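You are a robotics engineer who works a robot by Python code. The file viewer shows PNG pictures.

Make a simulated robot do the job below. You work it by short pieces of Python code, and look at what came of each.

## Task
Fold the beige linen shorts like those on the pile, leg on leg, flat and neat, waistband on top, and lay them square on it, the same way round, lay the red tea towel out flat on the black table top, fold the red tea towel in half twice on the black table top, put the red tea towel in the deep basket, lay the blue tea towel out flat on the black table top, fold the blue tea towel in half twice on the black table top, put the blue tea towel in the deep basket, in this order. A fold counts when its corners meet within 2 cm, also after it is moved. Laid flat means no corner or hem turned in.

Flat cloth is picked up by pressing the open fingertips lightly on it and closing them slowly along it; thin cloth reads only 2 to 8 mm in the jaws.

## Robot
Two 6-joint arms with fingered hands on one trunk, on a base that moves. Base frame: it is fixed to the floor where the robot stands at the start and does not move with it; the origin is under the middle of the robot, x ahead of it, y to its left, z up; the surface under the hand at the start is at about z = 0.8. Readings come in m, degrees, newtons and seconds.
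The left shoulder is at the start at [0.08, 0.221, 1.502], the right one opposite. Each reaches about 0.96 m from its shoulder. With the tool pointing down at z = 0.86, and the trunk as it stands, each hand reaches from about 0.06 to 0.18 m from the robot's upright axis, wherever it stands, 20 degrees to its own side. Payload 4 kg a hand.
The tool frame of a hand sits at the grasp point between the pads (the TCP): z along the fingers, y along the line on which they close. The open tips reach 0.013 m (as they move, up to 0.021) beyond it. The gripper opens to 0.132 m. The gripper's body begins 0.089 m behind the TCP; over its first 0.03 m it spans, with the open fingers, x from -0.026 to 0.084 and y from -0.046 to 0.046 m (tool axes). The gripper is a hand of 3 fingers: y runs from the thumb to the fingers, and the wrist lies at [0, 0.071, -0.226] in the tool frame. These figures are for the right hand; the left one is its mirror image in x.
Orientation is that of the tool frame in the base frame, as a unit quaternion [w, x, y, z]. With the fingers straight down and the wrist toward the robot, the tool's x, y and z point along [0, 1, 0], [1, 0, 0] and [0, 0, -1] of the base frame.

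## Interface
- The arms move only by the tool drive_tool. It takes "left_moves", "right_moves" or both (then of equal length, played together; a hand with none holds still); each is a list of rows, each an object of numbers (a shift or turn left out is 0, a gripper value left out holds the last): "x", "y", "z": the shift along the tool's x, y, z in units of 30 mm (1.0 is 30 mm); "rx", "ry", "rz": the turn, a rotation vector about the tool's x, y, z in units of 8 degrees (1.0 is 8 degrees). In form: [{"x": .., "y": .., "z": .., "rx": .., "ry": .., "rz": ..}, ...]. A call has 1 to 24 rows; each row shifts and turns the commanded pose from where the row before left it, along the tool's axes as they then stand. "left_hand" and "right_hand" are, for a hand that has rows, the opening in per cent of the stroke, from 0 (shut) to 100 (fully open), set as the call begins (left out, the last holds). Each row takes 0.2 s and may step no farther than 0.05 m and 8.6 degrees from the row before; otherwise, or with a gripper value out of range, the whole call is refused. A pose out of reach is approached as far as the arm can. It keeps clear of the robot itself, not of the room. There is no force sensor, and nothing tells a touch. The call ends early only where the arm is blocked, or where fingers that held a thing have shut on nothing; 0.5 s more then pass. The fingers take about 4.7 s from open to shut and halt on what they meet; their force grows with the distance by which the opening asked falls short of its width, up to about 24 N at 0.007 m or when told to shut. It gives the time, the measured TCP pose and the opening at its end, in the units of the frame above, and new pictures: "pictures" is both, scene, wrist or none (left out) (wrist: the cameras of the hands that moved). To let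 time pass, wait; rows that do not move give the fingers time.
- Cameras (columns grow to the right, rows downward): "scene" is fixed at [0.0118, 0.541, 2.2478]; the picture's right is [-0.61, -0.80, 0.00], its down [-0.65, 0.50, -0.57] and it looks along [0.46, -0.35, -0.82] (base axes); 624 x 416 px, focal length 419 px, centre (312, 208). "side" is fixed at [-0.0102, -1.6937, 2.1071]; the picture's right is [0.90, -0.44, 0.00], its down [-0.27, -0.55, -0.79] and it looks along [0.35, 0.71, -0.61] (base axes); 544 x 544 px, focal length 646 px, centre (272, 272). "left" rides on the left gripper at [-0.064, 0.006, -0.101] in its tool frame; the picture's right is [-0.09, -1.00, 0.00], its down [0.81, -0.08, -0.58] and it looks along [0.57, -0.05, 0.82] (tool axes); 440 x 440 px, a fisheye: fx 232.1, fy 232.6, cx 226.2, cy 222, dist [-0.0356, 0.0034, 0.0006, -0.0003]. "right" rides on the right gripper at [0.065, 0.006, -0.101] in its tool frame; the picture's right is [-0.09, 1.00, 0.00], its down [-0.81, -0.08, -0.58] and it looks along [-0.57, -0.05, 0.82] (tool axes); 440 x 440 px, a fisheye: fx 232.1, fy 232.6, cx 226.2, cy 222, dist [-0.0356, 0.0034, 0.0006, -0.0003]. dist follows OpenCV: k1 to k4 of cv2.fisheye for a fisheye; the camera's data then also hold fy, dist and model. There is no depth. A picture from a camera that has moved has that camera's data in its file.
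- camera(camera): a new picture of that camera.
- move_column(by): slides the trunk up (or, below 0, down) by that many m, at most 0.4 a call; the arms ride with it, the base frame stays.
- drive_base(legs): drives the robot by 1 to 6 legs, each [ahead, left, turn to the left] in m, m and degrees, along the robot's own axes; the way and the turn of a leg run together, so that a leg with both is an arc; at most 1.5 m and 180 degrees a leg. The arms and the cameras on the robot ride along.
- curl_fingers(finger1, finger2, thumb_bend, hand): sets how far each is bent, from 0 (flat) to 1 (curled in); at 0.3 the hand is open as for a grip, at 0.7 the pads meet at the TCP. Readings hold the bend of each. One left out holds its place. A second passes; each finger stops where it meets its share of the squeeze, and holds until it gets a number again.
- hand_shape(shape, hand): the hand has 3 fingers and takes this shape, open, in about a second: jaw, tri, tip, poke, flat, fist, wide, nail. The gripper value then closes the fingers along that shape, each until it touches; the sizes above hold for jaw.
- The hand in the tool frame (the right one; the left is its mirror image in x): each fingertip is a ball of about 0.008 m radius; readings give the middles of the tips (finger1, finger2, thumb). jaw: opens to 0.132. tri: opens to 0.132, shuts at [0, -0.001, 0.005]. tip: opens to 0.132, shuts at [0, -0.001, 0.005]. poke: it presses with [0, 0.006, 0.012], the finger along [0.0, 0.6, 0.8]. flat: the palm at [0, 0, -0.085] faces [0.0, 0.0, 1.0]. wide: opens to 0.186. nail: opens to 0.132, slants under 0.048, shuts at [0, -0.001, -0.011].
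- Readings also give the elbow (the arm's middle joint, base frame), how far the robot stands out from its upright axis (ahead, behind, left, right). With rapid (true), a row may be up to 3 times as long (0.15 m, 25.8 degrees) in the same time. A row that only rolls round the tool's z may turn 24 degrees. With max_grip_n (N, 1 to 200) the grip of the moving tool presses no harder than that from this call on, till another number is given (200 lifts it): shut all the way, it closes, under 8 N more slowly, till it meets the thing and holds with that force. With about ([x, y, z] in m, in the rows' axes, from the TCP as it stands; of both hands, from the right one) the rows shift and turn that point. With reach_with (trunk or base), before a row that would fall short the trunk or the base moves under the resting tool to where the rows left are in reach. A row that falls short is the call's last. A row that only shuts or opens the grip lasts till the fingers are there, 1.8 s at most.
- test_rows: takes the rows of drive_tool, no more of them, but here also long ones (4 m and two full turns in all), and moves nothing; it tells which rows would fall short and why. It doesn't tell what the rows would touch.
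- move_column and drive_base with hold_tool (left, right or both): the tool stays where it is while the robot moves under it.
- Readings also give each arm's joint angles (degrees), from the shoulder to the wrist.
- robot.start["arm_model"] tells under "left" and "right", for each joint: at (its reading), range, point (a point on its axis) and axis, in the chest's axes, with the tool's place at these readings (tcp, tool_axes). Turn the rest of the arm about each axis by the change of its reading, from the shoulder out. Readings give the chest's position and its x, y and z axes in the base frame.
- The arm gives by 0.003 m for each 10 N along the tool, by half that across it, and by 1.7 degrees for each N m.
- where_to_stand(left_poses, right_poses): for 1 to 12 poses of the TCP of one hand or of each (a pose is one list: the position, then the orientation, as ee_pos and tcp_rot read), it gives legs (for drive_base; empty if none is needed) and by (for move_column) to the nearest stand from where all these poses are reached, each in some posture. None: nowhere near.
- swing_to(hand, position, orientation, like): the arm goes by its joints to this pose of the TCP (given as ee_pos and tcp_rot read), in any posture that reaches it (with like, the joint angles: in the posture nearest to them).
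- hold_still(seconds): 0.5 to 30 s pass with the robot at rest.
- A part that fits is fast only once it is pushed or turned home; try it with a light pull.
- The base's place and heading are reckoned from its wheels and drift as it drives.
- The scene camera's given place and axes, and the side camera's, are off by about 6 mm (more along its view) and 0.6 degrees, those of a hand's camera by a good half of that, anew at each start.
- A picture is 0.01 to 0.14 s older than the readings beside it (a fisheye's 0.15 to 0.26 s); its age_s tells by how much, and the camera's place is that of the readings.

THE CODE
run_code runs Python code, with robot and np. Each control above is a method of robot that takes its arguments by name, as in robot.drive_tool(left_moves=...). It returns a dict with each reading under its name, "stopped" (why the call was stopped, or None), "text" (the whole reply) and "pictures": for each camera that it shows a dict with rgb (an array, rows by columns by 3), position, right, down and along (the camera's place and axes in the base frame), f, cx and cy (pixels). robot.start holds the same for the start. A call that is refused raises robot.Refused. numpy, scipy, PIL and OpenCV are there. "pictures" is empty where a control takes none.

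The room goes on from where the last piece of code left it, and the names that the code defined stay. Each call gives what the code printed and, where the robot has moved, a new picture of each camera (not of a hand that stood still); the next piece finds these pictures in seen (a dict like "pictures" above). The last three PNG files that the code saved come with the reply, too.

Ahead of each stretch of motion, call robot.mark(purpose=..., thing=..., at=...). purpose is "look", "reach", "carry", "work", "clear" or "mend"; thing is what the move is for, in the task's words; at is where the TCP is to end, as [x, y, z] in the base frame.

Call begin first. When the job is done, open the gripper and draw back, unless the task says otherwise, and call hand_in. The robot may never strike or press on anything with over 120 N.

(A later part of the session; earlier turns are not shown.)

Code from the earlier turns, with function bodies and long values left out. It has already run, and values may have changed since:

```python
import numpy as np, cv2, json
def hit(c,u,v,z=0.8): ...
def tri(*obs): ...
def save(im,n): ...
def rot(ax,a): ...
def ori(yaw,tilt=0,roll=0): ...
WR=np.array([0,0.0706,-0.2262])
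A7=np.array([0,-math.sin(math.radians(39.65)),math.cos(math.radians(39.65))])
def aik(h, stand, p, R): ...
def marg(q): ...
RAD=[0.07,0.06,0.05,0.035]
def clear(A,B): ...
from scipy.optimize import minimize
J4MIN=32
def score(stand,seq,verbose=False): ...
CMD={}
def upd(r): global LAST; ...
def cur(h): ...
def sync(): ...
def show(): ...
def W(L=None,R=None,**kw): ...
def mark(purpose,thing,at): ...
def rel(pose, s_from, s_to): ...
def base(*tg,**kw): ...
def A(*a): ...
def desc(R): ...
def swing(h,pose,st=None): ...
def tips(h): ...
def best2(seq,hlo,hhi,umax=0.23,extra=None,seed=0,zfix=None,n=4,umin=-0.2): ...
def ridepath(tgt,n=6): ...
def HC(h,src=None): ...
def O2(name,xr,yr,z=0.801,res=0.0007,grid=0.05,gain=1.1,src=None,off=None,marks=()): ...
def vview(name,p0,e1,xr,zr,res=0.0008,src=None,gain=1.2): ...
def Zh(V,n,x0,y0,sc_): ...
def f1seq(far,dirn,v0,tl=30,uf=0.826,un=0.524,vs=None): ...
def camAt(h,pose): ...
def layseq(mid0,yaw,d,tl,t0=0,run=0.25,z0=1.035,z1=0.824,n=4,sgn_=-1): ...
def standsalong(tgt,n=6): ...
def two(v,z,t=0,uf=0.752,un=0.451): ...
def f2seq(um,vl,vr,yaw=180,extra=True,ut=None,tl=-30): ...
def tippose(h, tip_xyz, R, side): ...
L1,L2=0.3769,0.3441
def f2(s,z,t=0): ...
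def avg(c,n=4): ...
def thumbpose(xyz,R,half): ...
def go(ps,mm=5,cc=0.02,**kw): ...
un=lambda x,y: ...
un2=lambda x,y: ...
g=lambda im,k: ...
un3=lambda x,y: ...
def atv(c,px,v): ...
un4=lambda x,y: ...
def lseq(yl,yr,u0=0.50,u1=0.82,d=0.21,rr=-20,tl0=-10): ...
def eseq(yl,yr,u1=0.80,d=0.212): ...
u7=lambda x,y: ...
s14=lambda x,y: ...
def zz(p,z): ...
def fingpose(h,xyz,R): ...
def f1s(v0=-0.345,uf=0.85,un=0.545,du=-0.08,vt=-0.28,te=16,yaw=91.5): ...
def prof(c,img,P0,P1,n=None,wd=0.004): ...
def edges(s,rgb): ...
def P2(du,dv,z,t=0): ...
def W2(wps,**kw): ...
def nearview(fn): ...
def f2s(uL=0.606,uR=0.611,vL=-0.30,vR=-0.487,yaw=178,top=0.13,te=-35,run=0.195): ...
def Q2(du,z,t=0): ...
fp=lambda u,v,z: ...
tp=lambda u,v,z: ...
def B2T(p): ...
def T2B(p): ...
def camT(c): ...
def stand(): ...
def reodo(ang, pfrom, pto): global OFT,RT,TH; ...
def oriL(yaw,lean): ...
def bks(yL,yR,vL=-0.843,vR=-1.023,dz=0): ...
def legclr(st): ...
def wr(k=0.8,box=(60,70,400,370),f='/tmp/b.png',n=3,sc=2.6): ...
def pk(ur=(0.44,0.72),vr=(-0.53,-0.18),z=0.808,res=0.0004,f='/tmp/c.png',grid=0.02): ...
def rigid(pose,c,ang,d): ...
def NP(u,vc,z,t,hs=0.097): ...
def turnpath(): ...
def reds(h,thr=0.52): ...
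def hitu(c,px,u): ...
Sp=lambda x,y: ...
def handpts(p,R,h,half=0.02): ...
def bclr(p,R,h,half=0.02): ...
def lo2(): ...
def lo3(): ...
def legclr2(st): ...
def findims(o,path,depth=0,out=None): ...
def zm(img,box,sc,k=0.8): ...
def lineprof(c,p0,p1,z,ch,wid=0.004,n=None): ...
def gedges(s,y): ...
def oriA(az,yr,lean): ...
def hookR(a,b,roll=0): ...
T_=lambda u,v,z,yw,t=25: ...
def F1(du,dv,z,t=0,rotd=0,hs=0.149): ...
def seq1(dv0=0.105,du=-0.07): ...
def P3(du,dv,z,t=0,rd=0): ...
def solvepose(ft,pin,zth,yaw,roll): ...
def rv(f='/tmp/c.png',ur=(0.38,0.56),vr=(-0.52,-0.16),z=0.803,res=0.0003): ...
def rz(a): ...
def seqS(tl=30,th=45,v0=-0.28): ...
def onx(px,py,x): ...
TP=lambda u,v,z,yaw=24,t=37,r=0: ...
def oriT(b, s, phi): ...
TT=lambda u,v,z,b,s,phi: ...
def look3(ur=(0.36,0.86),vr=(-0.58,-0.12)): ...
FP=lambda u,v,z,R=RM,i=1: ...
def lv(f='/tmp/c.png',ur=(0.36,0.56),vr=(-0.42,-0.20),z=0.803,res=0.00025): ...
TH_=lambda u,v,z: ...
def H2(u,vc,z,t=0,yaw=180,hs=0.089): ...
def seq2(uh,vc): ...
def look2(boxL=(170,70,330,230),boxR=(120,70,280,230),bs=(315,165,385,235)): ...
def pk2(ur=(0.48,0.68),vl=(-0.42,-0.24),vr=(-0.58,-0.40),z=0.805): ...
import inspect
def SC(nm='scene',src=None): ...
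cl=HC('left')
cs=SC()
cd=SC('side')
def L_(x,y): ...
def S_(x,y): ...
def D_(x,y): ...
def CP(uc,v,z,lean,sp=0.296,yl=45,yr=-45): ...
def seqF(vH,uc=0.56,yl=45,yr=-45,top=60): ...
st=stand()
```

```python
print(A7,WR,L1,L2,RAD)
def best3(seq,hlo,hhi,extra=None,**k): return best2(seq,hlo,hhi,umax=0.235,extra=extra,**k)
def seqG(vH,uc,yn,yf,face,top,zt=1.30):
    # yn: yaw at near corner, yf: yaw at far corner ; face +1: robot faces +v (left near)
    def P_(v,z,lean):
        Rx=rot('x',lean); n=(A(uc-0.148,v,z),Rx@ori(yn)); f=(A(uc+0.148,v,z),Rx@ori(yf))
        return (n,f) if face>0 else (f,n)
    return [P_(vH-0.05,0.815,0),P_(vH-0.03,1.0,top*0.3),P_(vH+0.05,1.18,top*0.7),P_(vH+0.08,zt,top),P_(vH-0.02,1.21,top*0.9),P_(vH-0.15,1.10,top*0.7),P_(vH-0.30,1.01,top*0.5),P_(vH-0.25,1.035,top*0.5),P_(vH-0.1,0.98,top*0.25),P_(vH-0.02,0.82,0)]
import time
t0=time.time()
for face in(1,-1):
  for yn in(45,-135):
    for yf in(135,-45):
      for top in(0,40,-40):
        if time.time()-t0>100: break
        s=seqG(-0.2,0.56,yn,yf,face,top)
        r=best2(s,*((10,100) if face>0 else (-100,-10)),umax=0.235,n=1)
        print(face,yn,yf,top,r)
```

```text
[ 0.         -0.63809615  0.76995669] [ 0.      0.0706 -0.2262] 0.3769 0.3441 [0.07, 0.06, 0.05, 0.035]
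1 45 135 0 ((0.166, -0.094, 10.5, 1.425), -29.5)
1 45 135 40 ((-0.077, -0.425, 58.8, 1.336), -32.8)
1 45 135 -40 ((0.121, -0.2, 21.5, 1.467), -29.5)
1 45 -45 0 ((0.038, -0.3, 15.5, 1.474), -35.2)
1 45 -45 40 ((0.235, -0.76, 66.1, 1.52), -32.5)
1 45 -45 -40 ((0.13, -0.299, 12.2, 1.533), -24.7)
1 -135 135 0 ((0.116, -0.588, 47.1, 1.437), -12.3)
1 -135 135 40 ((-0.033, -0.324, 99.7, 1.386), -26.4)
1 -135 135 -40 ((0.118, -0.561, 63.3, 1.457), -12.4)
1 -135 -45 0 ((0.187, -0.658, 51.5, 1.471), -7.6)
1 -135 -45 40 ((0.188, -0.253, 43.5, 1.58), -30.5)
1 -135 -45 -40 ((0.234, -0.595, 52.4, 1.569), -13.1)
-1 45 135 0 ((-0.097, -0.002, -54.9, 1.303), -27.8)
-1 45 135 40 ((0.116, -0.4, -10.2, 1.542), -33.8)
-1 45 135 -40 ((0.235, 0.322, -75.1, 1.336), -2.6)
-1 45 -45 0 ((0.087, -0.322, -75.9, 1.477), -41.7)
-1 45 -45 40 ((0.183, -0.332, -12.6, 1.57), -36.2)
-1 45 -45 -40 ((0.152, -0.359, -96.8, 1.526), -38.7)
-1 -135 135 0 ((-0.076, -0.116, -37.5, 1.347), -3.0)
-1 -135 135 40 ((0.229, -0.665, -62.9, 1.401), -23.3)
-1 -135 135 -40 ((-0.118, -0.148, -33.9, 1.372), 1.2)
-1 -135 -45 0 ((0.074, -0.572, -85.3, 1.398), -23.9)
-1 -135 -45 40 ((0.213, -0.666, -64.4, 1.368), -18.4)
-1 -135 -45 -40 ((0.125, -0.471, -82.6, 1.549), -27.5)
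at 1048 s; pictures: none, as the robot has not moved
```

```python
import re
txt=robot.start['text']; print(txt[:2500])
for st_ in [(0.187,-0.658,51.5,1.471),stand()]:
    s=seqG(-0.2,0.56,-135,-45,1,0); print(st_,score(st_,s,True))
s=seqG(-0.2,0.56,-135,135,-1,-40); print(score((-0.118,-0.148,-33.9,1.372),s,True))
s=seqG(-0.2,0.56,45,135,-1,-40); print(score((0.235,0.322,-75.1,1.336),s,True))
```

```text
time_s: 0.0
left_ee_pos: [0.7281, 0.2211, 1.0407]
left_tcp_rot: [0.175, 0.685, 0.685, 0.175]
left_grip_width: 0.1318
left_shape: jaw
left_bend: [0.3, 0.3, 0.3]
left_fingertips: [[-0.0128, 0.0742, 0.0049], [0.0117, 0.0741, 0.0048], [-0.0003, -0.0741, 0.004]]
left_joint angles: [0.0, 37.1, 0.0, 67.5, -0.1, -115.8, 0.0]
left_elbow: [0.337, 0.221, 1.226]
right_ee_pos: [0.6792, -0.0725, 1.039]
right_tcp_rot: [-0.001, 0.707, 0.707, -0.001]
right_grip_width: 0.1318
right_shape: jaw
right_bend: [0.3, 0.3, 0.3]
right_fingertips: [[0.0125, 0.0733, 0.0054], [-0.0118, 0.0741, 0.0046], [-0.0002, -0.0756, 0.0036]]
right_joint angles: [-12.5, 66.4, 0.0, 9.5, 8.8, -114.9, 13.4]
right_elbow: [0.43, -0.143, 1.387]
trunk travel left (down, up): [-0.755, 0.085]
robot x, y, heading: [-0.0028, -0.002, 0.1]
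stands out: [0.81, 0.29, 0.29, 0.31]
chest position: [0.006, 0.0007, 1.5021]
chest axes: [[1.0, 0.0, -0.004], [0.0, 1.0, -0.0005], [0.004, 0.0005, 1.0]]
{'left': [-24.0, -7.0, 94.0, -14.0, -50.0, -157.0], 'right': [0.0, 33.0, 39.0, 42.0, -73.0, 83.0]} clr 0.188
{'left': [-21.0, -2.0, 120.0, -9.0, -80.0, -167.0], 'right': [-1.0, 31.0, 74.0, 40.0, -97.0, 105.0]} clr 0.188
{'left': [-11.0, 22.0, 125.0, -3.0, -107.0, -178.0], 'right': [-5.0, 51.0, 68.0, 40.0, -105.0, 118.0]} clr 0.188
{'left': [-8.0, 40.0, 122.0, -1.0, -122.0, -180.0], 'right': [-7.0, 66.0, 59.0, 41.0, -109.0, 123.0]} clr 0.188
{'left': [-19.0, 22.0, 134.0, -9.0, -117.0, -174.0], 'right': [-2.0, 46.0, 86.0, 45.0, -116.0, 124.0]} clr 0.188
{'left': [-41.0, 1.0, 137.0, -22.0, -102.0, -157.0], 'right': [8.0, 24.0, 104.0, 47.0, -119.0, 116.0]} clr 0.160
{'left': [-69.0, -7.0, 127.0, -35.0, -98.0, -129.0], 'right': [24.0, 5.0, 114.0, 46.0, -123.0, 97.0]} clr 0.054
{'left': [-60.0, -6.0, 131.0, -31.0, -97.0, -138.0], 'right': [18.0, 10.0, 112.0, 47.0, -121.0, 104.0]} clr 0.091
{'left': [-32.0, -8.0, 123.0, -16.0, -79.0, -157.0], 'right': [4.0, 22.0, 85.0, 41.0, -101.0, 103.0]} clr 0.177
{'left': [-19.0, -5.0, 93.0, -11.0, -49.0, -163.0], 'right': [-2.0, 41.0, 25.0, 43.0, -67.0, 80.0]} clr 0.188
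(0.187, -0.658, 51.5, 1.471) -7.635145048303386
{'left': [-23.0, 6.0, 84.0, -13.0, -53.0, -160.0], 'right': [3.0, 51.0, -1.0, 43.0, -68.0, 76.0]} clr 0.188
{'left': [-21.0, 12.0, 108.0, -9.0, -81.0, -168.0], 'right': [2.0, 48.0, 49.0, 40.0, -92.0, 98.0]} clr 0.183
{'left': [-13.0, 34.0, 108.0, -4.0, -103.0, -177.0], 'right': [-2.0, 73.0, 29.0, 39.0, -93.0, 104.0]} clr 0.188
{'left': [-10.0, 51.0, 103.0, -2.0, -114.0, -179.0], 'right': [-3.0, 89.0, 4.0, 39.0, -94.0, 106.0]} clr 0.188
{'left': [-20.0, 34.0, 117.0, -9.0, -112.0, -173.0], 'right': [2.0, 60.0, 61.0, 43.0, -110.0, 115.0]} clr 0.188
{'left': [-36.0, 15.0, 124.0, -19.0, -103.0, -161.0], 'right': [10.0, 37.0, 86.0, 46.0, -117.0, 111.0]} clr 0.158
{'left': [-59.0, 5.0, 120.0, -30.0, -96.0, -139.0], 'right': [24.0, 19.0, 100.0, 46.0, -122.0, 98.0]} clr 0.061
{'left': [-51.0, 6.0, 122.0, -27.0, -97.0, -147.0], 'right': [19.0, 24.0, 97.0, 46.0, -120.0, 103.0]} clr 0.096
{'left': [-29.0, 7.0, 112.0, -14.0, -81.0, -160.0], 'right': [6.0, 37.0, 66.0, 40.0, -99.0, 99.0]} clr 0.163
{'left': [-20.0, 9.0, 82.0, -10.0, -52.0, -164.0], 'right': [2.0, 52.0, -9.0, 43.0, -68.0, 78.0]} clr 0.188
(0.11466530902388308, -0.7052157841455858, 52.0, 1.4422) -41.170314705763516
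{'left': [16.0, 42.0, 41.0, 23.0, -49.0, 143.0], 'right': [-42.0, 25.0, 69.0, 25.0, -63.0, 138.0]} clr 0.070
{'left': [22.0, 39.0, 74.0, 31.0, -75.0, 152.0], 'right': [-49.0, 34.0, 87.0, 9.0, -90.0, 150.0]} clr 0.003
{'left': [35.0, 48.0, 84.0, 50.0, -89.0, 162.0], 'right': [-62.0, 56.0, 77.0, -11.0, -108.0, 151.0]} clr 0.014
{'left': [41.0, 58.0, 81.0, 63.0, -90.0, 171.0], 'right': [-68.0, 73.0, 59.0, -24.0, -112.0, 146.0]} clr 0.003
{'left': [30.0, 49.0, 84.0, 53.0, -83.0, 168.0], 'right': [-59.0, 56.0, 82.0, -17.0, -114.0, 141.0]} clr 0.038
{'left': [16.0, 46.0, 73.0, 39.0, -69.0, 164.0], 'right': [-43.0, 40.0, 94.0, -2.0, -107.0, 136.0]} clr 0.046
{'left': [2.0, 60.0, 33.0, 29.0, -44.0, 160.0], 'right': [-24.0, 33.0, 91.0, 14.0, -98.0, 125.0]} clr 0.097
{'left': [6.0, 53.0, 51.0, 28.0, -56.0, 163.0], 'right': [-29.0, 34.0, 93.0, 11.0, -101.0, 130.0]} clr 0.076
{'left': [15.0, 42.0, 66.0, 26.0, -68.0, 156.0], 'right': [-41.0, 31.0, 90.0, 15.0, -90.0, 144.0]} clr 0.031
{'left': [19.0, 39.0, 47.0, 23.0, -53.0, 141.0], 'right': [-45.0, 26.0, 69.0, 24.0, -62.0, 141.0]} clr 0.055
0.7854038199784767
{'left': [6.0, 24.0, 77.0, -17.0, -65.0, -153.0], 'right': [-32.0, 31.0, 66.0, -40.0, -97.0, -93.0]} clr 0.064
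{'left': [9.0, 24.0, 107.0, -10.0, -83.0, -159.0], 'right': [-38.0, 31.0, 95.0, -55.0, -113.0, -108.0]} clr 0.066
{'left': [17.0, 31.0, 134.0, 1.0, -102.0, -158.0], 'right': [-51.0, 39.0, 113.0, -82.0, -118.0, -126.0]} clr 0.072
{'left': [24.0, 44.0, 140.0, 11.0, -112.0, -151.0], 'right': [-59.0, 49.0, 115.0, -97.0, -110.0, -135.0]} clr 0.064
{'left': [14.0, 35.0, 126.0, -0.0, -92.0, -153.0], 'right': [-46.0, 42.0, 109.0, -79.0, -108.0, -122.0]} clr 0.072
{'left': [6.0, 38.0, 96.0, -9.0, -72.0, -150.0], 'right': [-33.0, 42.0, 87.0, -61.0, -99.0, -108.0]} clr 0.068
{'left': [1.0, 65.0, 29.0, -22.0, -42.0, -136.0], 'right': [-22.0, 65.0, 29.0, -53.0, -76.0, -88.0]} clr 0.069
{'left': [2.0, 52.0, 59.0, -16.0, -58.0, -145.0], 'right': [-24.0, 54.0, 56.0, -52.0, -88.0, -99.0]} clr 0.068
{'left': [5.0, 33.0, 90.0, -13.0, -77.0, -155.0], 'right': [-32.0, 37.0, 81.0, -49.0, -105.0, -105.0]} clr 0.066
{'left': [7.0, 20.0, 84.0, -16.0, -68.0, -156.0], 'right': [-35.0, 27.0, 73.0, -40.0, -101.0, -93.0]} clr 0.062
-2.9037409192914154
at 1048 s; pictures: none, as the robot has not moved
```

```python
def hsc(h,st,p,R,sg):
    q,pt=aik(h,st,p,R)
    return min(marg(q),q[2]-28,abs(q[4])-5,(pt[1][2]-0.89)*400,(1.055-0.06-pt[2][0])*600,q[5]*sg+10)
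def keyp(vH,uc):
    return [(vH+0.0,1.0,0,25),(vH+0.07,1.18,1,30),(vH+0.09,1.31,1,30),(vH-0.02,1.21,1,30),(vH-0.15,1.10,1,30),(vH-0.31,1.01,1,30),(vH-0.25,1.035,1,30),(vH-0.1,0.98,0.5,20),(vH-0.02,0.82,0,12)]
def evalst(st,vH,uc=0.56,yl=-135,yr=-45,sl=-1,sr=1,verbose=False,chs=None):
    m=1e9
    for v,z,lw,dy in keyp(vH,uc):
        bb=None
        for ch in (chs or [st[3]]):
            s4=(*st[:3],ch); res=[]
            for h,u,y0,sg in(('left',uc-.148,yl,sl),('right',uc+.148,yr,sr)):
                b=max((hsc(h,s4,A(u,v,z),rot('x',l)@ori(y0+d),sg)-0.1*abs(d)-0.02*l,l,d) for l in ([0,15,30,45] if lw else [0,8]) for d in(-dy,-dy/2,0,dy/2,dy))
                res.append(b)
            sc=min(res[0][0],res[1][0])
            if bb is None or sc>bb[0]: bb=(sc,ch,res)
        if verbose: print((round(v,2),z),bb[1],[(round(float(r[0]),1),r[1],r[2]) for r in bb[2]])
        m=min(m,bb[0])
    return round(float(m),1)
t0=time.time(); out=[]
for u in(0.13,0.22):
  for dv in(-0.38,-0.46,-0.54):
    for hd in(45,60,75):
      for ch in(1.44,1.53):
        st_=(u,-0.2+dv,hd,ch)
        out.append((evalst(st_,-0.2),st_))
print(time.time()-t0); out.sort(reverse=True); print(out[:8])
evalst(out[0][1],-0.2,verbose=True)
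```

```text
0.7994074821472168
[(10.2, (0.13, -0.74, 75, 1.44)), (8.7, (0.22, -0.66, 60, 1.53)), (7.7, (0.22, -0.74, 75, 1.53)), (5.8, (0.22, -0.66, 75, 1.53)), (4.3, (0.13, -0.66, 60, 1.44)), (4.0, (0.22, -0.74, 75, 1.44)), (3.8, (0.13, -0.66, 75, 1.53)), (3.4, (0.22, -0.5800000000000001, 60, 1.53))]
(-0.2, 1.0) 1.44 [(23.3, 8, 25), (30.5, 8, -25)]
(-0.13, 1.18) 1.44 [(24.5, 45, 30), (46.8, 45, -30)]
(-0.11, 1.31) 1.44 [(11.3, 0, 30), (34.7, 45, -15.0)]
(-0.22, 1.21) 1.44 [(20.8, 45, 30), (33.9, 45, -30)]
(-0.35, 1.1) 1.44 [(31.7, 45, 30), (29.4, 45, -30)]
(-0.51, 1.01) 1.44 [(24.9, 15, 0), (10.2, 45, -30)]
(-0.45, 1.035) 1.44 [(28.2, 30, 15.0), (18.8, 45, -30)]
(-0.3, 0.98) 1.44 [(41.6, 45, 20), (34.4, 45, -20)]
(-0.22, 0.82) 1.44 [(26.4, 8, 12), (16.8, 8, -12)]
at 1048 s; pictures: none, as the robot has not moved
```

```python
UC=0.537
def picksc(st,verbose=False):
    r=[max((hsc('right',st,A(0.657,-0.304,0.815),ori(y),1)-0.3*abs(y),y) for y in(-10,0,10)),
       max((hsc('right',st,A(0.78,-0.32,0.90),ori(y),1),y) for y in(-30,-45,-60)),
       max((hsc('left',st,A(0.562,-0.303,0.815),ori(y),-1)-0.3*abs(y+145),y) for y in(-125,-135,-145))]
    if verbose: print(r)
    return min(a[0] for a in r)
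def f_(x):
    st_=(x[0],x[1],x[2]*100,x[3])
    return -min(evalst(st_,x[4],UC),picksc(st_))+max(0,x[0]-0.225)*500+max(0,x[3]-1.57)*500
best=None
for x0 in([0.13,-0.74,0.75,1.44,-0.2],[0.2,-0.7,0.62,1.5,-0.2],[0.15,-0.78,0.7,1.44,-0.25]):
    x0=np.array(x0); r=minimize(f_,x0,method='Nelder-Mead',options=dict(maxfev=250,initial_simplex=np.vstack([x0,x0+np.eye(5)*0.04])))
    print(r.x.round(3),round(-r.fun,1))
    if best is None or r.fun<best.fun: best=r
x=best.x; ST=(x[0],x[1],x[2]*100,x[3]); evalst(ST,x[4],UC,verbose=True); picksc(ST,True)
```

```text
[ 0.157 -0.735  0.735  1.427 -0.189] 6.5
[ 0.219 -0.666  0.641  1.556 -0.234] 12.5
[ 0.146 -0.755  0.671  1.437 -0.188] 6.3
(np.float64(-0.23), 1.0) 1.5556942819498962 [(33.5, 8, 25), (41.1, 8, -25)]
(np.float64(-0.16), 1.18) 1.5556942819498962 [(23.7, 45, 30), (38.2, 45, -15.0)]
(np.float64(-0.14), 1.31) 1.5556942819498962 [(12.5, 45, 30), (31.3, 45, 0)]
(np.float64(-0.25), 1.21) 1.5556942819498962 [(16.8, 45, 30), (27.0, 45, 0)]
(np.float64(-0.38), 1.1) 1.5556942819498962 [(25.4, 45, 0), (25.1, 45, -30)]
(np.float64(-0.54), 1.01) 1.5556942819498962 [(24.2, 0, -15.0), (12.5, 0, -30)]
(np.float64(-0.48), 1.035) 1.5556942819498962 [(24.3, 15, -15.0), (18.3, 15, -30)]
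(np.float64(-0.33), 0.98) 1.5556942819498962 [(40.9, 30, 10.0), (39.5, 30, -20)]
(np.float64(-0.25), 0.82) 1.5556942819498962 [(31.5, 8, 12), (22.0, 8, -12)]
[(np.float64(14.374678933981663), -10), (37.33489668133069, -60), (np.float64(12.83396332276157), -145)]
at 1048 s; pictures: none, as the robot has not moved
```

```python
ST=(0.219,-0.666,64.0,1.556); VH=-0.234
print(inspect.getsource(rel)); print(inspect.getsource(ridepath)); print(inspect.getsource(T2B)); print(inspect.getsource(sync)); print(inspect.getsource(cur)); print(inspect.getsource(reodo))
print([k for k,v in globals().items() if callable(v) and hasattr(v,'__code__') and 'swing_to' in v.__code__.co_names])
for h in('left','right'):
    p,R=rel(CMD[h],stand(),ST); print(h,p.round(3),desc(R))
```

```text
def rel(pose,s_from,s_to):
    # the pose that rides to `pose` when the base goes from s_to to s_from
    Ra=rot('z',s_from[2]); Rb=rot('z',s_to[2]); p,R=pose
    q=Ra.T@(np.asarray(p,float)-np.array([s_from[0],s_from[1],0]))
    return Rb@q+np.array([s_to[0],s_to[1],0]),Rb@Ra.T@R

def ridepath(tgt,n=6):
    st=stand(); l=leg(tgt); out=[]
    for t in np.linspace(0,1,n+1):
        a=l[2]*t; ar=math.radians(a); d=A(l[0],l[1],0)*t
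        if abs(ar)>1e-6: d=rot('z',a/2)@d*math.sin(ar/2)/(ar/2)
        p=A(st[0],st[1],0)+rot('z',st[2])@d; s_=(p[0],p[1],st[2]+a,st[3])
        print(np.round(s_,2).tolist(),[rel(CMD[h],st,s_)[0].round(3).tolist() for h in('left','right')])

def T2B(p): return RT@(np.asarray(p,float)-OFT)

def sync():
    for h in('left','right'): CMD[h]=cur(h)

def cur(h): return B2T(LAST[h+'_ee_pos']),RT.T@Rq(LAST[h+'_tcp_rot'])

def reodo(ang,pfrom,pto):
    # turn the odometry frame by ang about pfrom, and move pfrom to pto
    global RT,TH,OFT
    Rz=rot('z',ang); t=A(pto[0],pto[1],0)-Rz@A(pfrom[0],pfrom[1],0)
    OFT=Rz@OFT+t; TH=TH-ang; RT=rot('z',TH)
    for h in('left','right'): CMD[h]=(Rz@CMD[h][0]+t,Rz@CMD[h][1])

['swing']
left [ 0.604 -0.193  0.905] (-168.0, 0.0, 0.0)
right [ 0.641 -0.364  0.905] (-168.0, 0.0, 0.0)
at 1048 s; pictures: none, as the robot has not moved
```

```python
ridepath(ST[:3],3)
for h,p,R in(('left',A(0.47,-0.25,0.96),ori(-145)),('right',A(0.665,-0.304,0.94),ori(-10)),('right',A(0.657,-0.304,0.815),ori(-10)),('right',A(0.657,-0.304,0.815),ori(0)),('right',A(0.657,-0.304,0.815),ori(-5,6))):
    print(h,aik(h,ST,p,R)[0].round(0))
```

```text
[0.11, -0.71, 52.0, 1.44] [[0.59, -0.322, 0.905], [0.59, -0.498, 0.905]]
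[0.15, -0.69, 56.0, 1.44] [[0.598, -0.279, 0.905], [0.61, -0.454, 0.905]]
[0.19, -0.68, 60.0, 1.44] [[0.603, -0.236, 0.905], [0.627, -0.41, 0.905]]
[0.22, -0.67, 64.0, 1.44] [[0.604, -0.193, 0.905], [0.641, -0.364, 0.905]]
left [ -34.    4.   92.   -4.  -57. -174.]
right [  11.   13.   77.   36. -107.   69.]
right [ 10.  20.  45.  35. -86.  55.]
right [  9.  23.  41.  31. -89.  47.]
right [  7.  18.  50.  29. -86.  55.]
at 1048 s; pictures: none, as the robot has not moved
```

```python
PL=(A(0.475,-0.31,0.96),ori(-132)); PR=(A(0.668,-0.304,0.925),ori(-8,4))
print(score(ST,[(PL,PR)],True))
mark('mend','blue tea towel: reach for its hem corners',PR[0])
upd(robot.move_column(by=0.114)); sync()
base(ST[:3])
swing('left',PL)
swing('right',PR)
show()
seen['scene']=avg('scene',6)
wr(0.7,(60,40,400,380),sc=2.6)
save(O2('right',(0.50,0.74),(-0.44,-0.2),z=0.812,res=0.0003,grid=0.02),'/tmp/c.png')
```

```text
{'left': [-44.0, 1.0, 95.0, -20.0, -62.0, -148.0], 'right': [9.0, 13.0, 76.0, 32.0, -104.0, 66.0]} clr 0.078
10.627591481237957
legs [[0.0887, -0.0678, 12.0]] -> [0.227, -0.662, 63.5, 1.556]
t 1063.0 stand [0.228, -0.662, 63.5, 1.556]
left [0.4746, -0.3101, 0.9603] (-132.2, -0.1, -0.0) cmd-meas [0.0, 0.0, 0.0] w 0.0374 bend [0.59, 0.59, 0.58] q [-43.9, 0.4, 0.0, 96.9, -20.2, -62.1, -148.0]
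right [0.6677, -0.3037, 0.9253] (-8.1, 3.9, -0.2) cmd-meas [0.0, 0.0, 0.0] w 0.037 bend [0.59, 0.59, 0.59] q [8.3, 12.6, 0.0, 76.8, 32.9, -104.8, 67.6]
at 1063 s; pictures: scene, right, left, side, b.png, c.png
```

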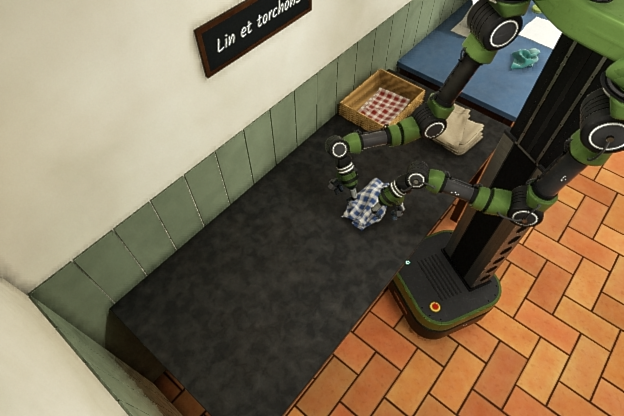

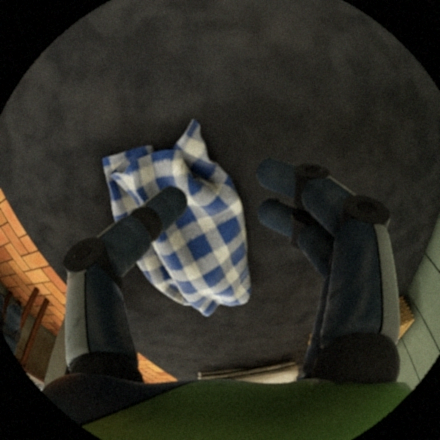

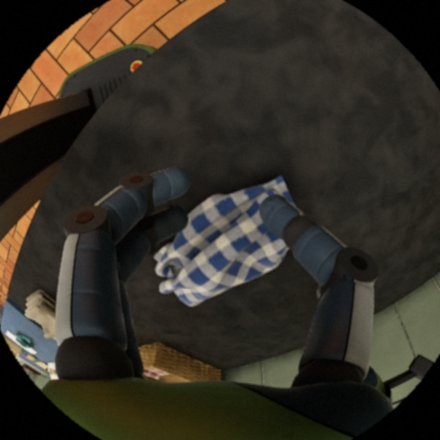

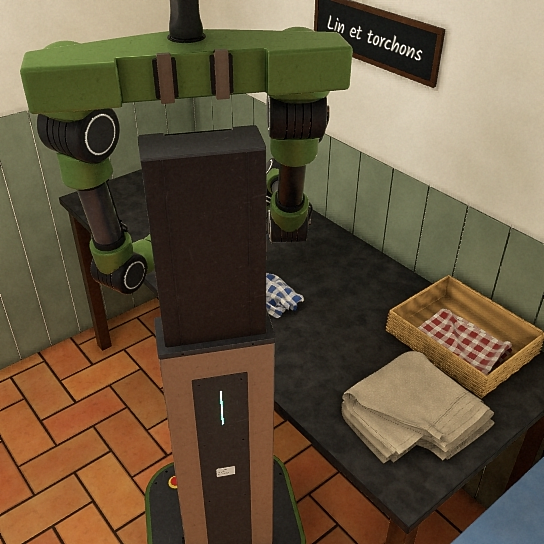

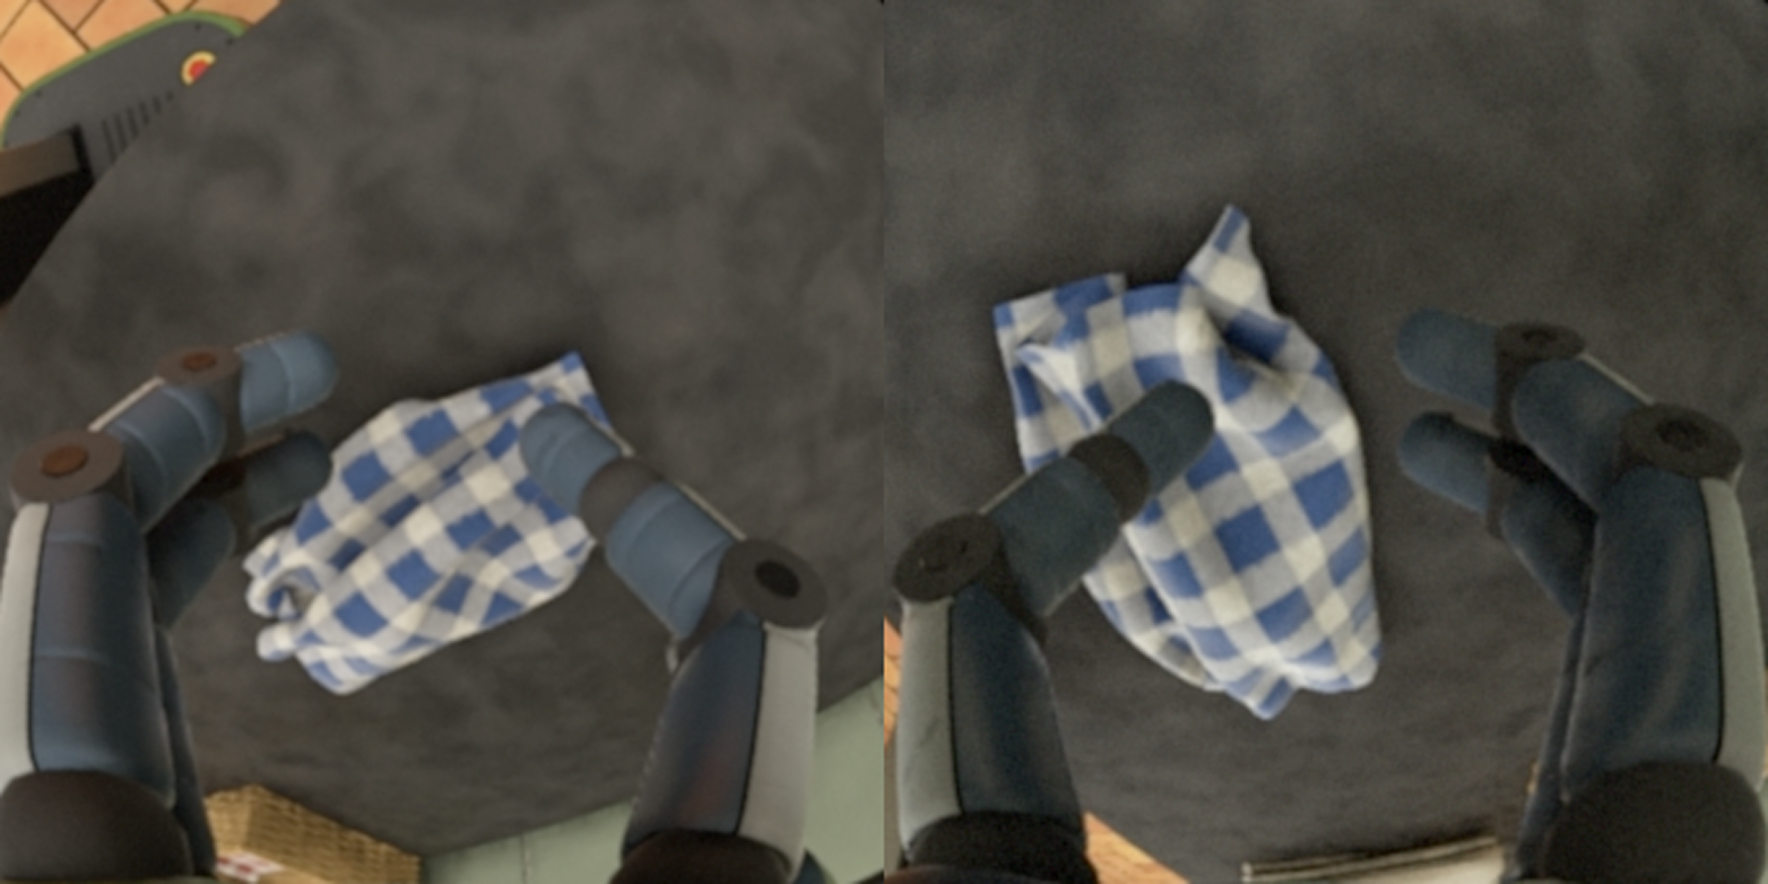

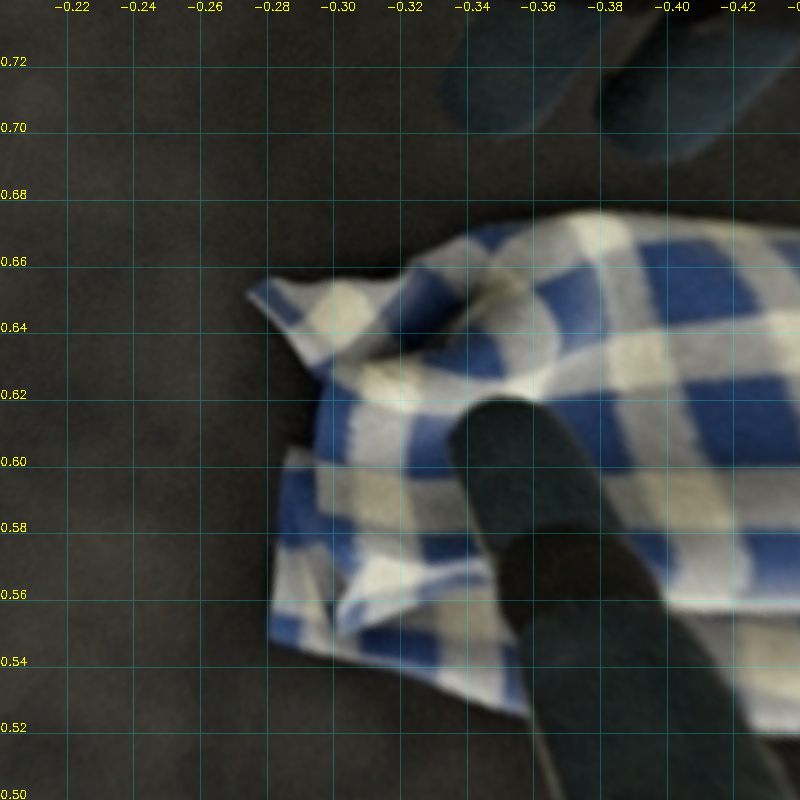

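```python
mark('mend','blue tea towel: take its far hem corner',A(0.655,-0.303,0.815))
Rp=ori(-8,0)
go(W(R=[(A(0.660,-0.303,0.865),ori(-8,2)),(A(0.657,-0.303,0.838),Rp)],v=0.02),rh=13,max_grip_n=18)
show(); print(tips('right').round(4))
seen['right']=avg('right',6)
save(zm(seen['right']['rgb'],(130,80,310,260),6,0.7),'/tmp/b.png')
save(O2('right',(0.58,0.72),(-0.38,-0.24),z=0.812,res=0.0002,grid=0.02,marks=tips('right')),'/tmp/c.png')
```

```text
rows 6 margin (12.0, 'right', 0, [8.0, 12.0, 75.0, 33.0, -103.0, 67.0]) clear (0.079, 0) jump 5 minj4 54
t 1064.8 stand [0.228, -0.662, 63.5, 1.556]
left [0.4746, -0.3102, 0.9603] (-132.2, -0.1, -0.0) cmd-meas [0.0, 0.1, 0.0] w 0.0374 bend [0.59, 0.59, 0.58] q [-43.9, 0.4, 0.0, 96.9, -20.2, -62.1, -148.0]
right [0.6572, -0.3029, 0.8374] (-7.9, 0.1, 0.2) cmd-meas [-0.2, -0.1, 0.6] w 0.017 bend [0.65, 0.65, 0.65] q [8.9, 17.5, 0.0, 53.8, 34.8, -91.8, 57.0]
[[ 0.6748 -0.2938  0.8324]
 [ 0.6718 -0.3175  0.832 ]
 [ 0.6397 -0.3006  0.8337]]
at 1065 s; pictures: scene, right, side, b.png, c.png
```

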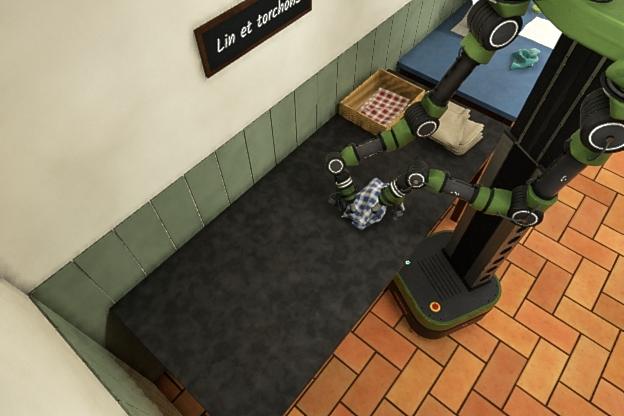

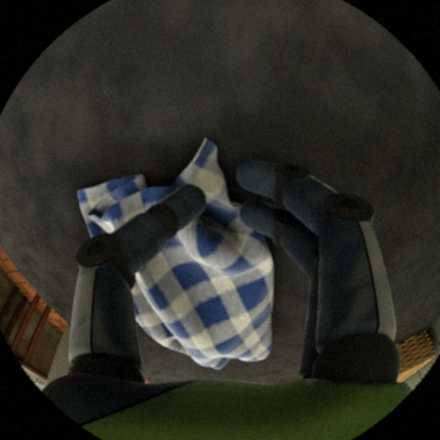

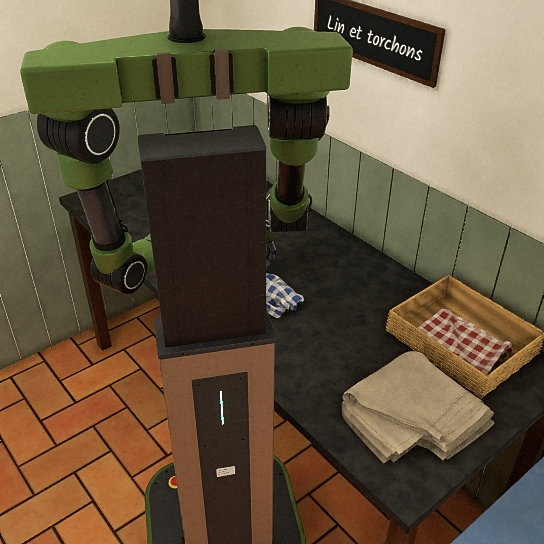

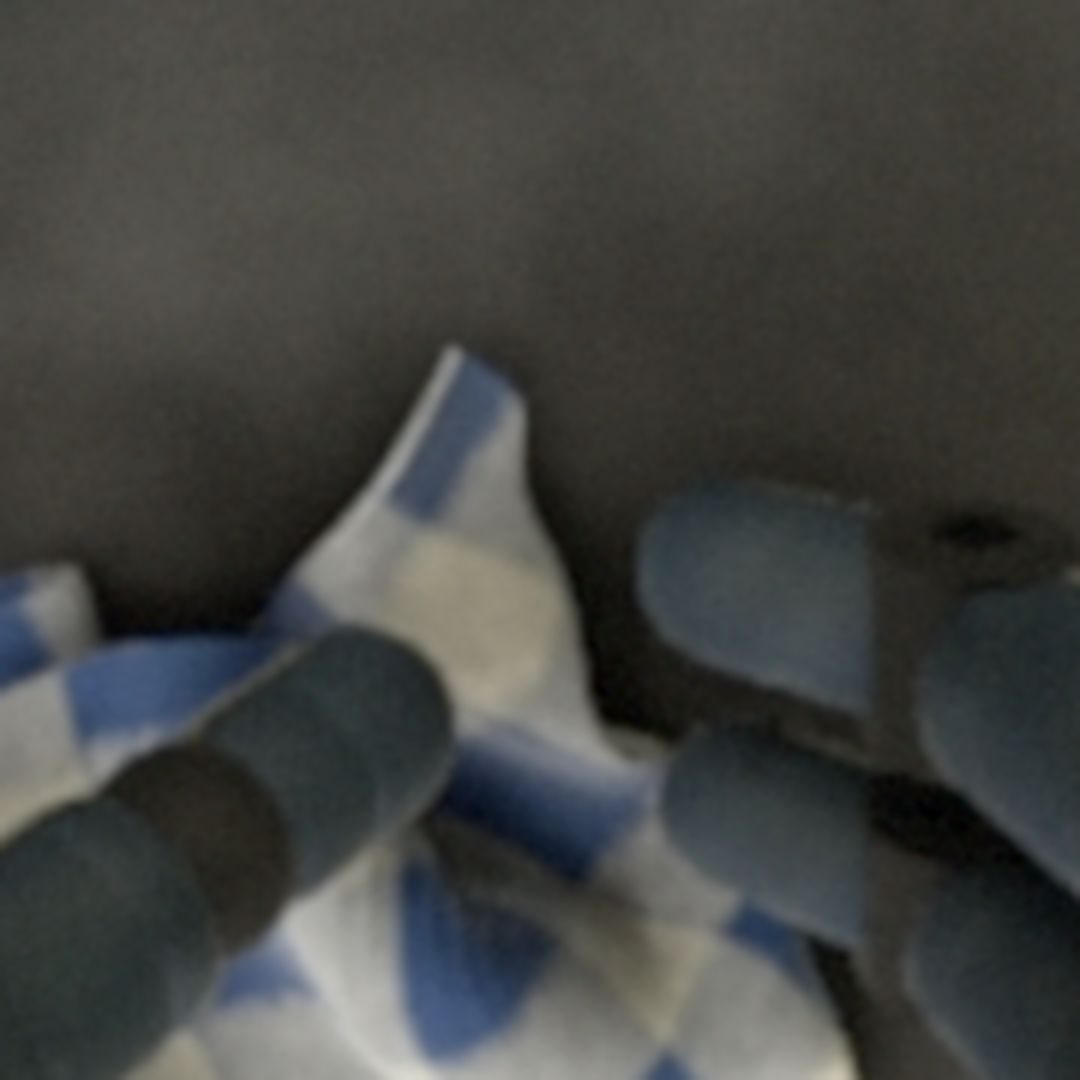

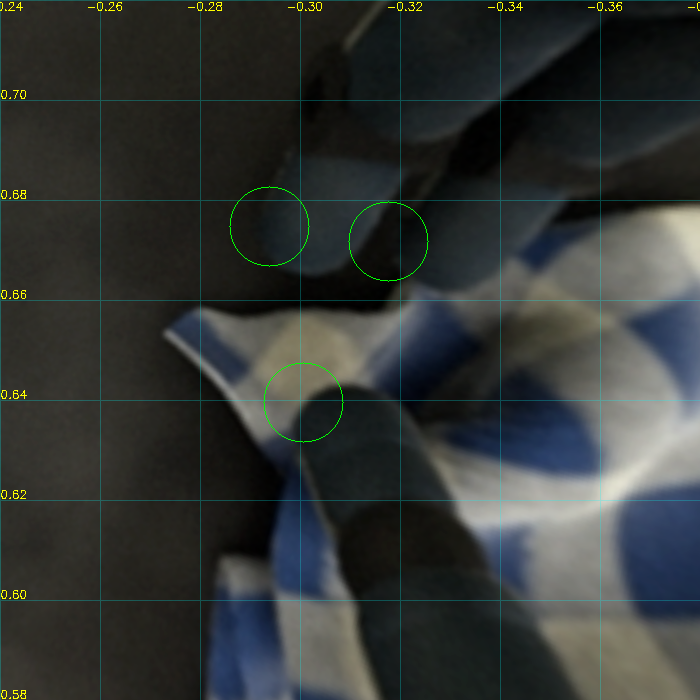

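```python
go(W(R=[(A(0.6555,-0.3055,0.8148),Rp)],v=0.008))
upd(robot.curl_fingers(hand='right',finger1=0.76,finger2=0.76,thumb_bend=0.71))
upd(robot.hold_still(seconds=1.5))
show(); print(tips('right').round(4))
seen['right']=avg('right',6)
save(zm(seen['right']['rgb'],(130,100,310,280),6,0.7),'/tmp/b.png')
seen['scene']=avg('scene',6); seen['left']=avg('left',4)
save(np.hstack([zm(seen['scene']['rgb'],(325,185,385,245),14,0.7),zm(seen['left']['rgb'],(200,160,340,300),6,0.7)]),'/tmp/a.png')
```

```text
rows 5 margin (24.1, 'right', 0, [9.0, 17.0, 53.0, 35.0, -91.0, 57.0]) clear (0.09, 3) jump 2 minj4 47
t 1068.7 stand [0.228, -0.662, 63.5, 1.556]
left [0.4745, -0.3102, 0.9604] (-132.2, -0.1, -0.0) cmd-meas [0.1, 0.1, -0.1] w 0.0374 bend [0.59, 0.59, 0.58] q [-43.9, 0.4, 0.0, 96.8, -20.2, -62.1, -148.0]
right [0.6564, -0.3056, 0.8156] (-7.9, -0.0, 0.2) cmd-meas [-0.9, 0.1, -0.8] w 0.0013 bend [0.75, 0.73, 0.69] q [9.0, 19.5, 0.0, 46.7, 34.8, -87.7, 54.0]
[[ 0.6572 -0.2931  0.8165]
 [ 0.6579 -0.3177  0.815 ]
 [ 0.6462 -0.3039  0.8115]]
at 1069 s; pictures: scene, right, side, b.png, a.png
```

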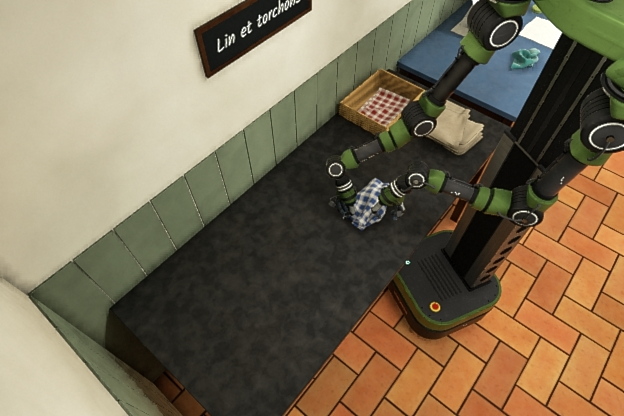

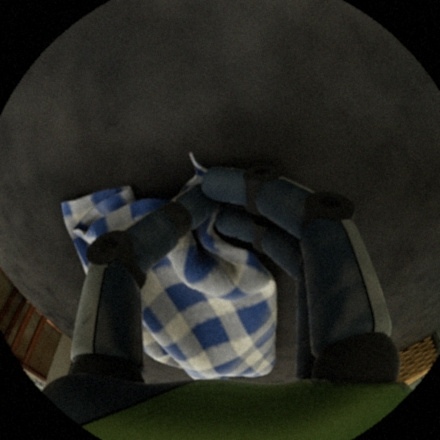

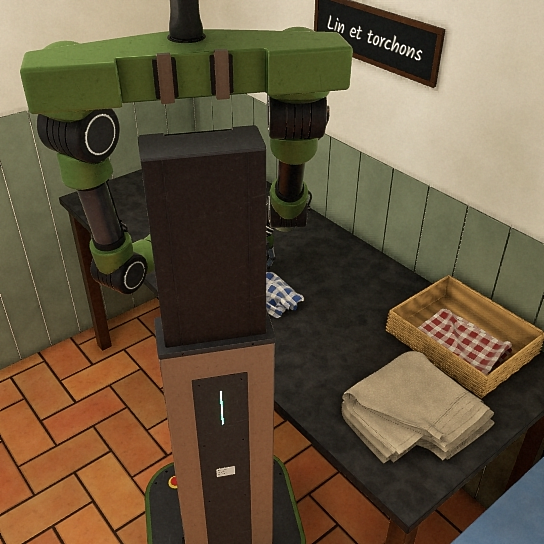

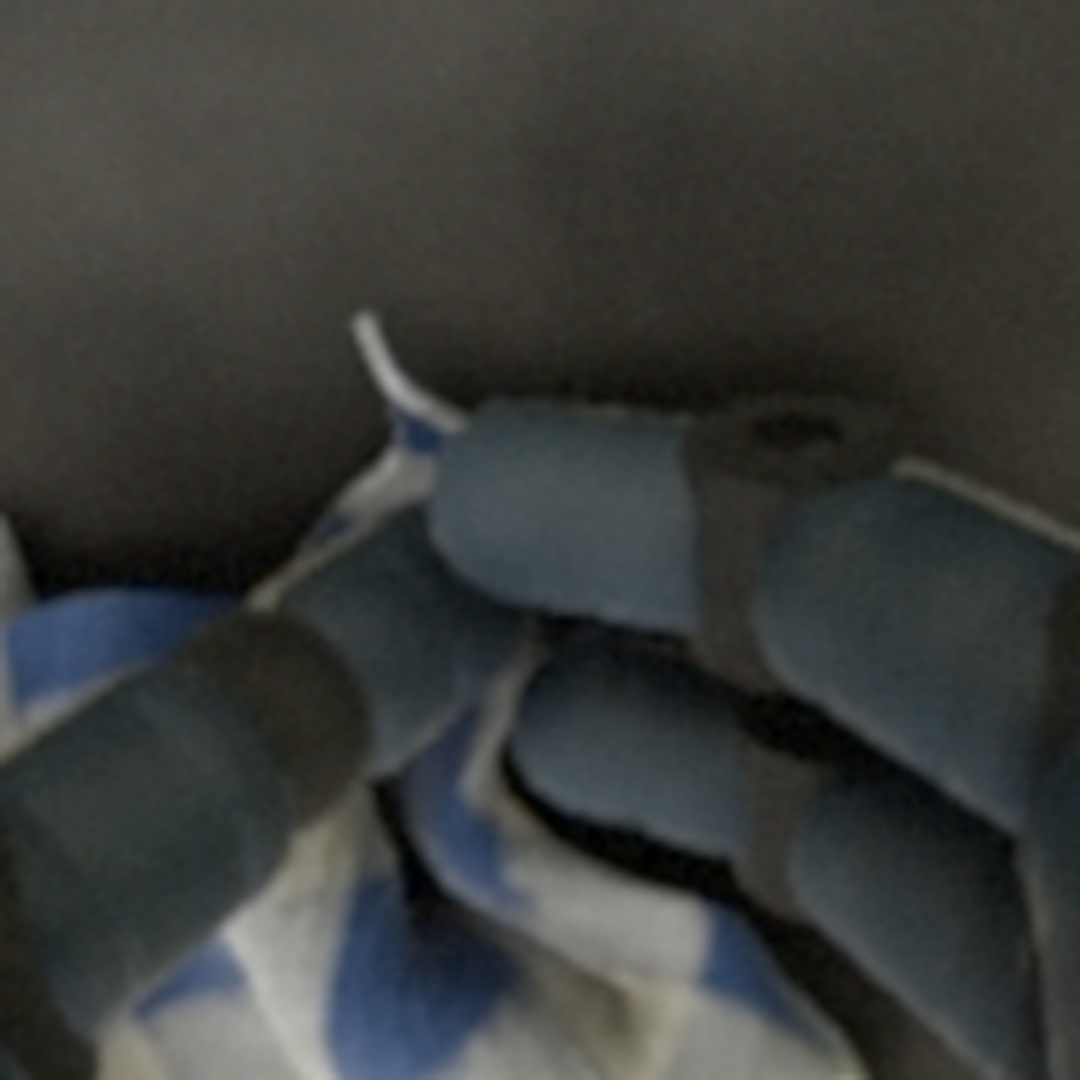

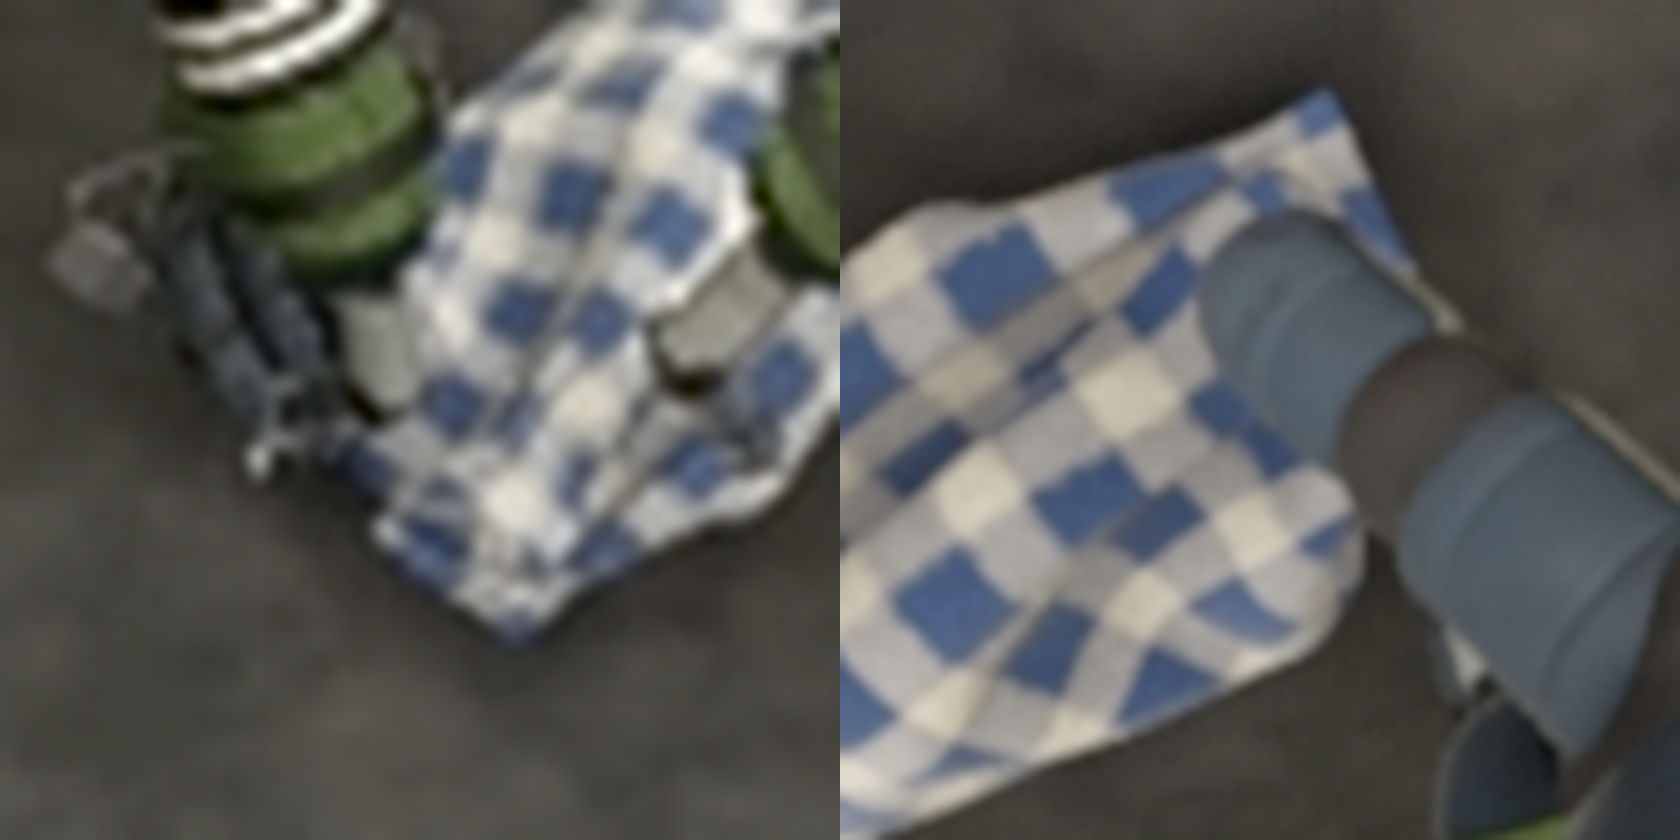

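```python
mark('mend','blue tea towel: draw the hem out',A(0.80,-0.31,0.88))
go(W(R=[(A(0.660,-0.305,0.835),ori(-10,0)),(A(0.70,-0.305,0.86),ori(-22,0))],v=0.015))
show()
seen['right']=avg('right',6)
save(zm(seen['right']['rgb'],(60,100,320,360),4,0.7),'/tmp/b.png')
seen['scene']=avg('scene',6); seen['left']=avg('left',4)
save(np.hstack([zm(seen['scene']['rgb'],(320,180,390,250),12,0.7),zm(seen['left']['rgb'],(200,160,368,328),5,0.7)]),'/tmp/a.png')
```

```text
rows 7 margin (24.8, 'right', 2, [10.0, 16.0, 56.0, 36.0, -90.0, 61.0]) clear (0.091, 0) jump 4 minj4 49
t 1070.6 stand [0.228, -0.662, 63.5, 1.556]
left [0.4748, -0.31, 0.9602] (-132.2, -0.1, -0.0) cmd-meas [-0.2, -0.1, 0.1] w 0.0374 bend [0.59, 0.59, 0.58] q [-43.9, 0.4, 0.0, 96.9, -20.2, -62.1, -148.0]
right [0.7006, -0.3048, 0.8593] (-21.6, -0.2, 0.1) cmd-meas [-0.6, -0.2, 0.7] w 0.0011 bend [0.75, 0.74, 0.7] q [14.1, 17.6, 0.0, 57.6, 37.6, -90.2, 65.9]
at 1071 s; pictures: scene, right, side, b.png, a.png
```

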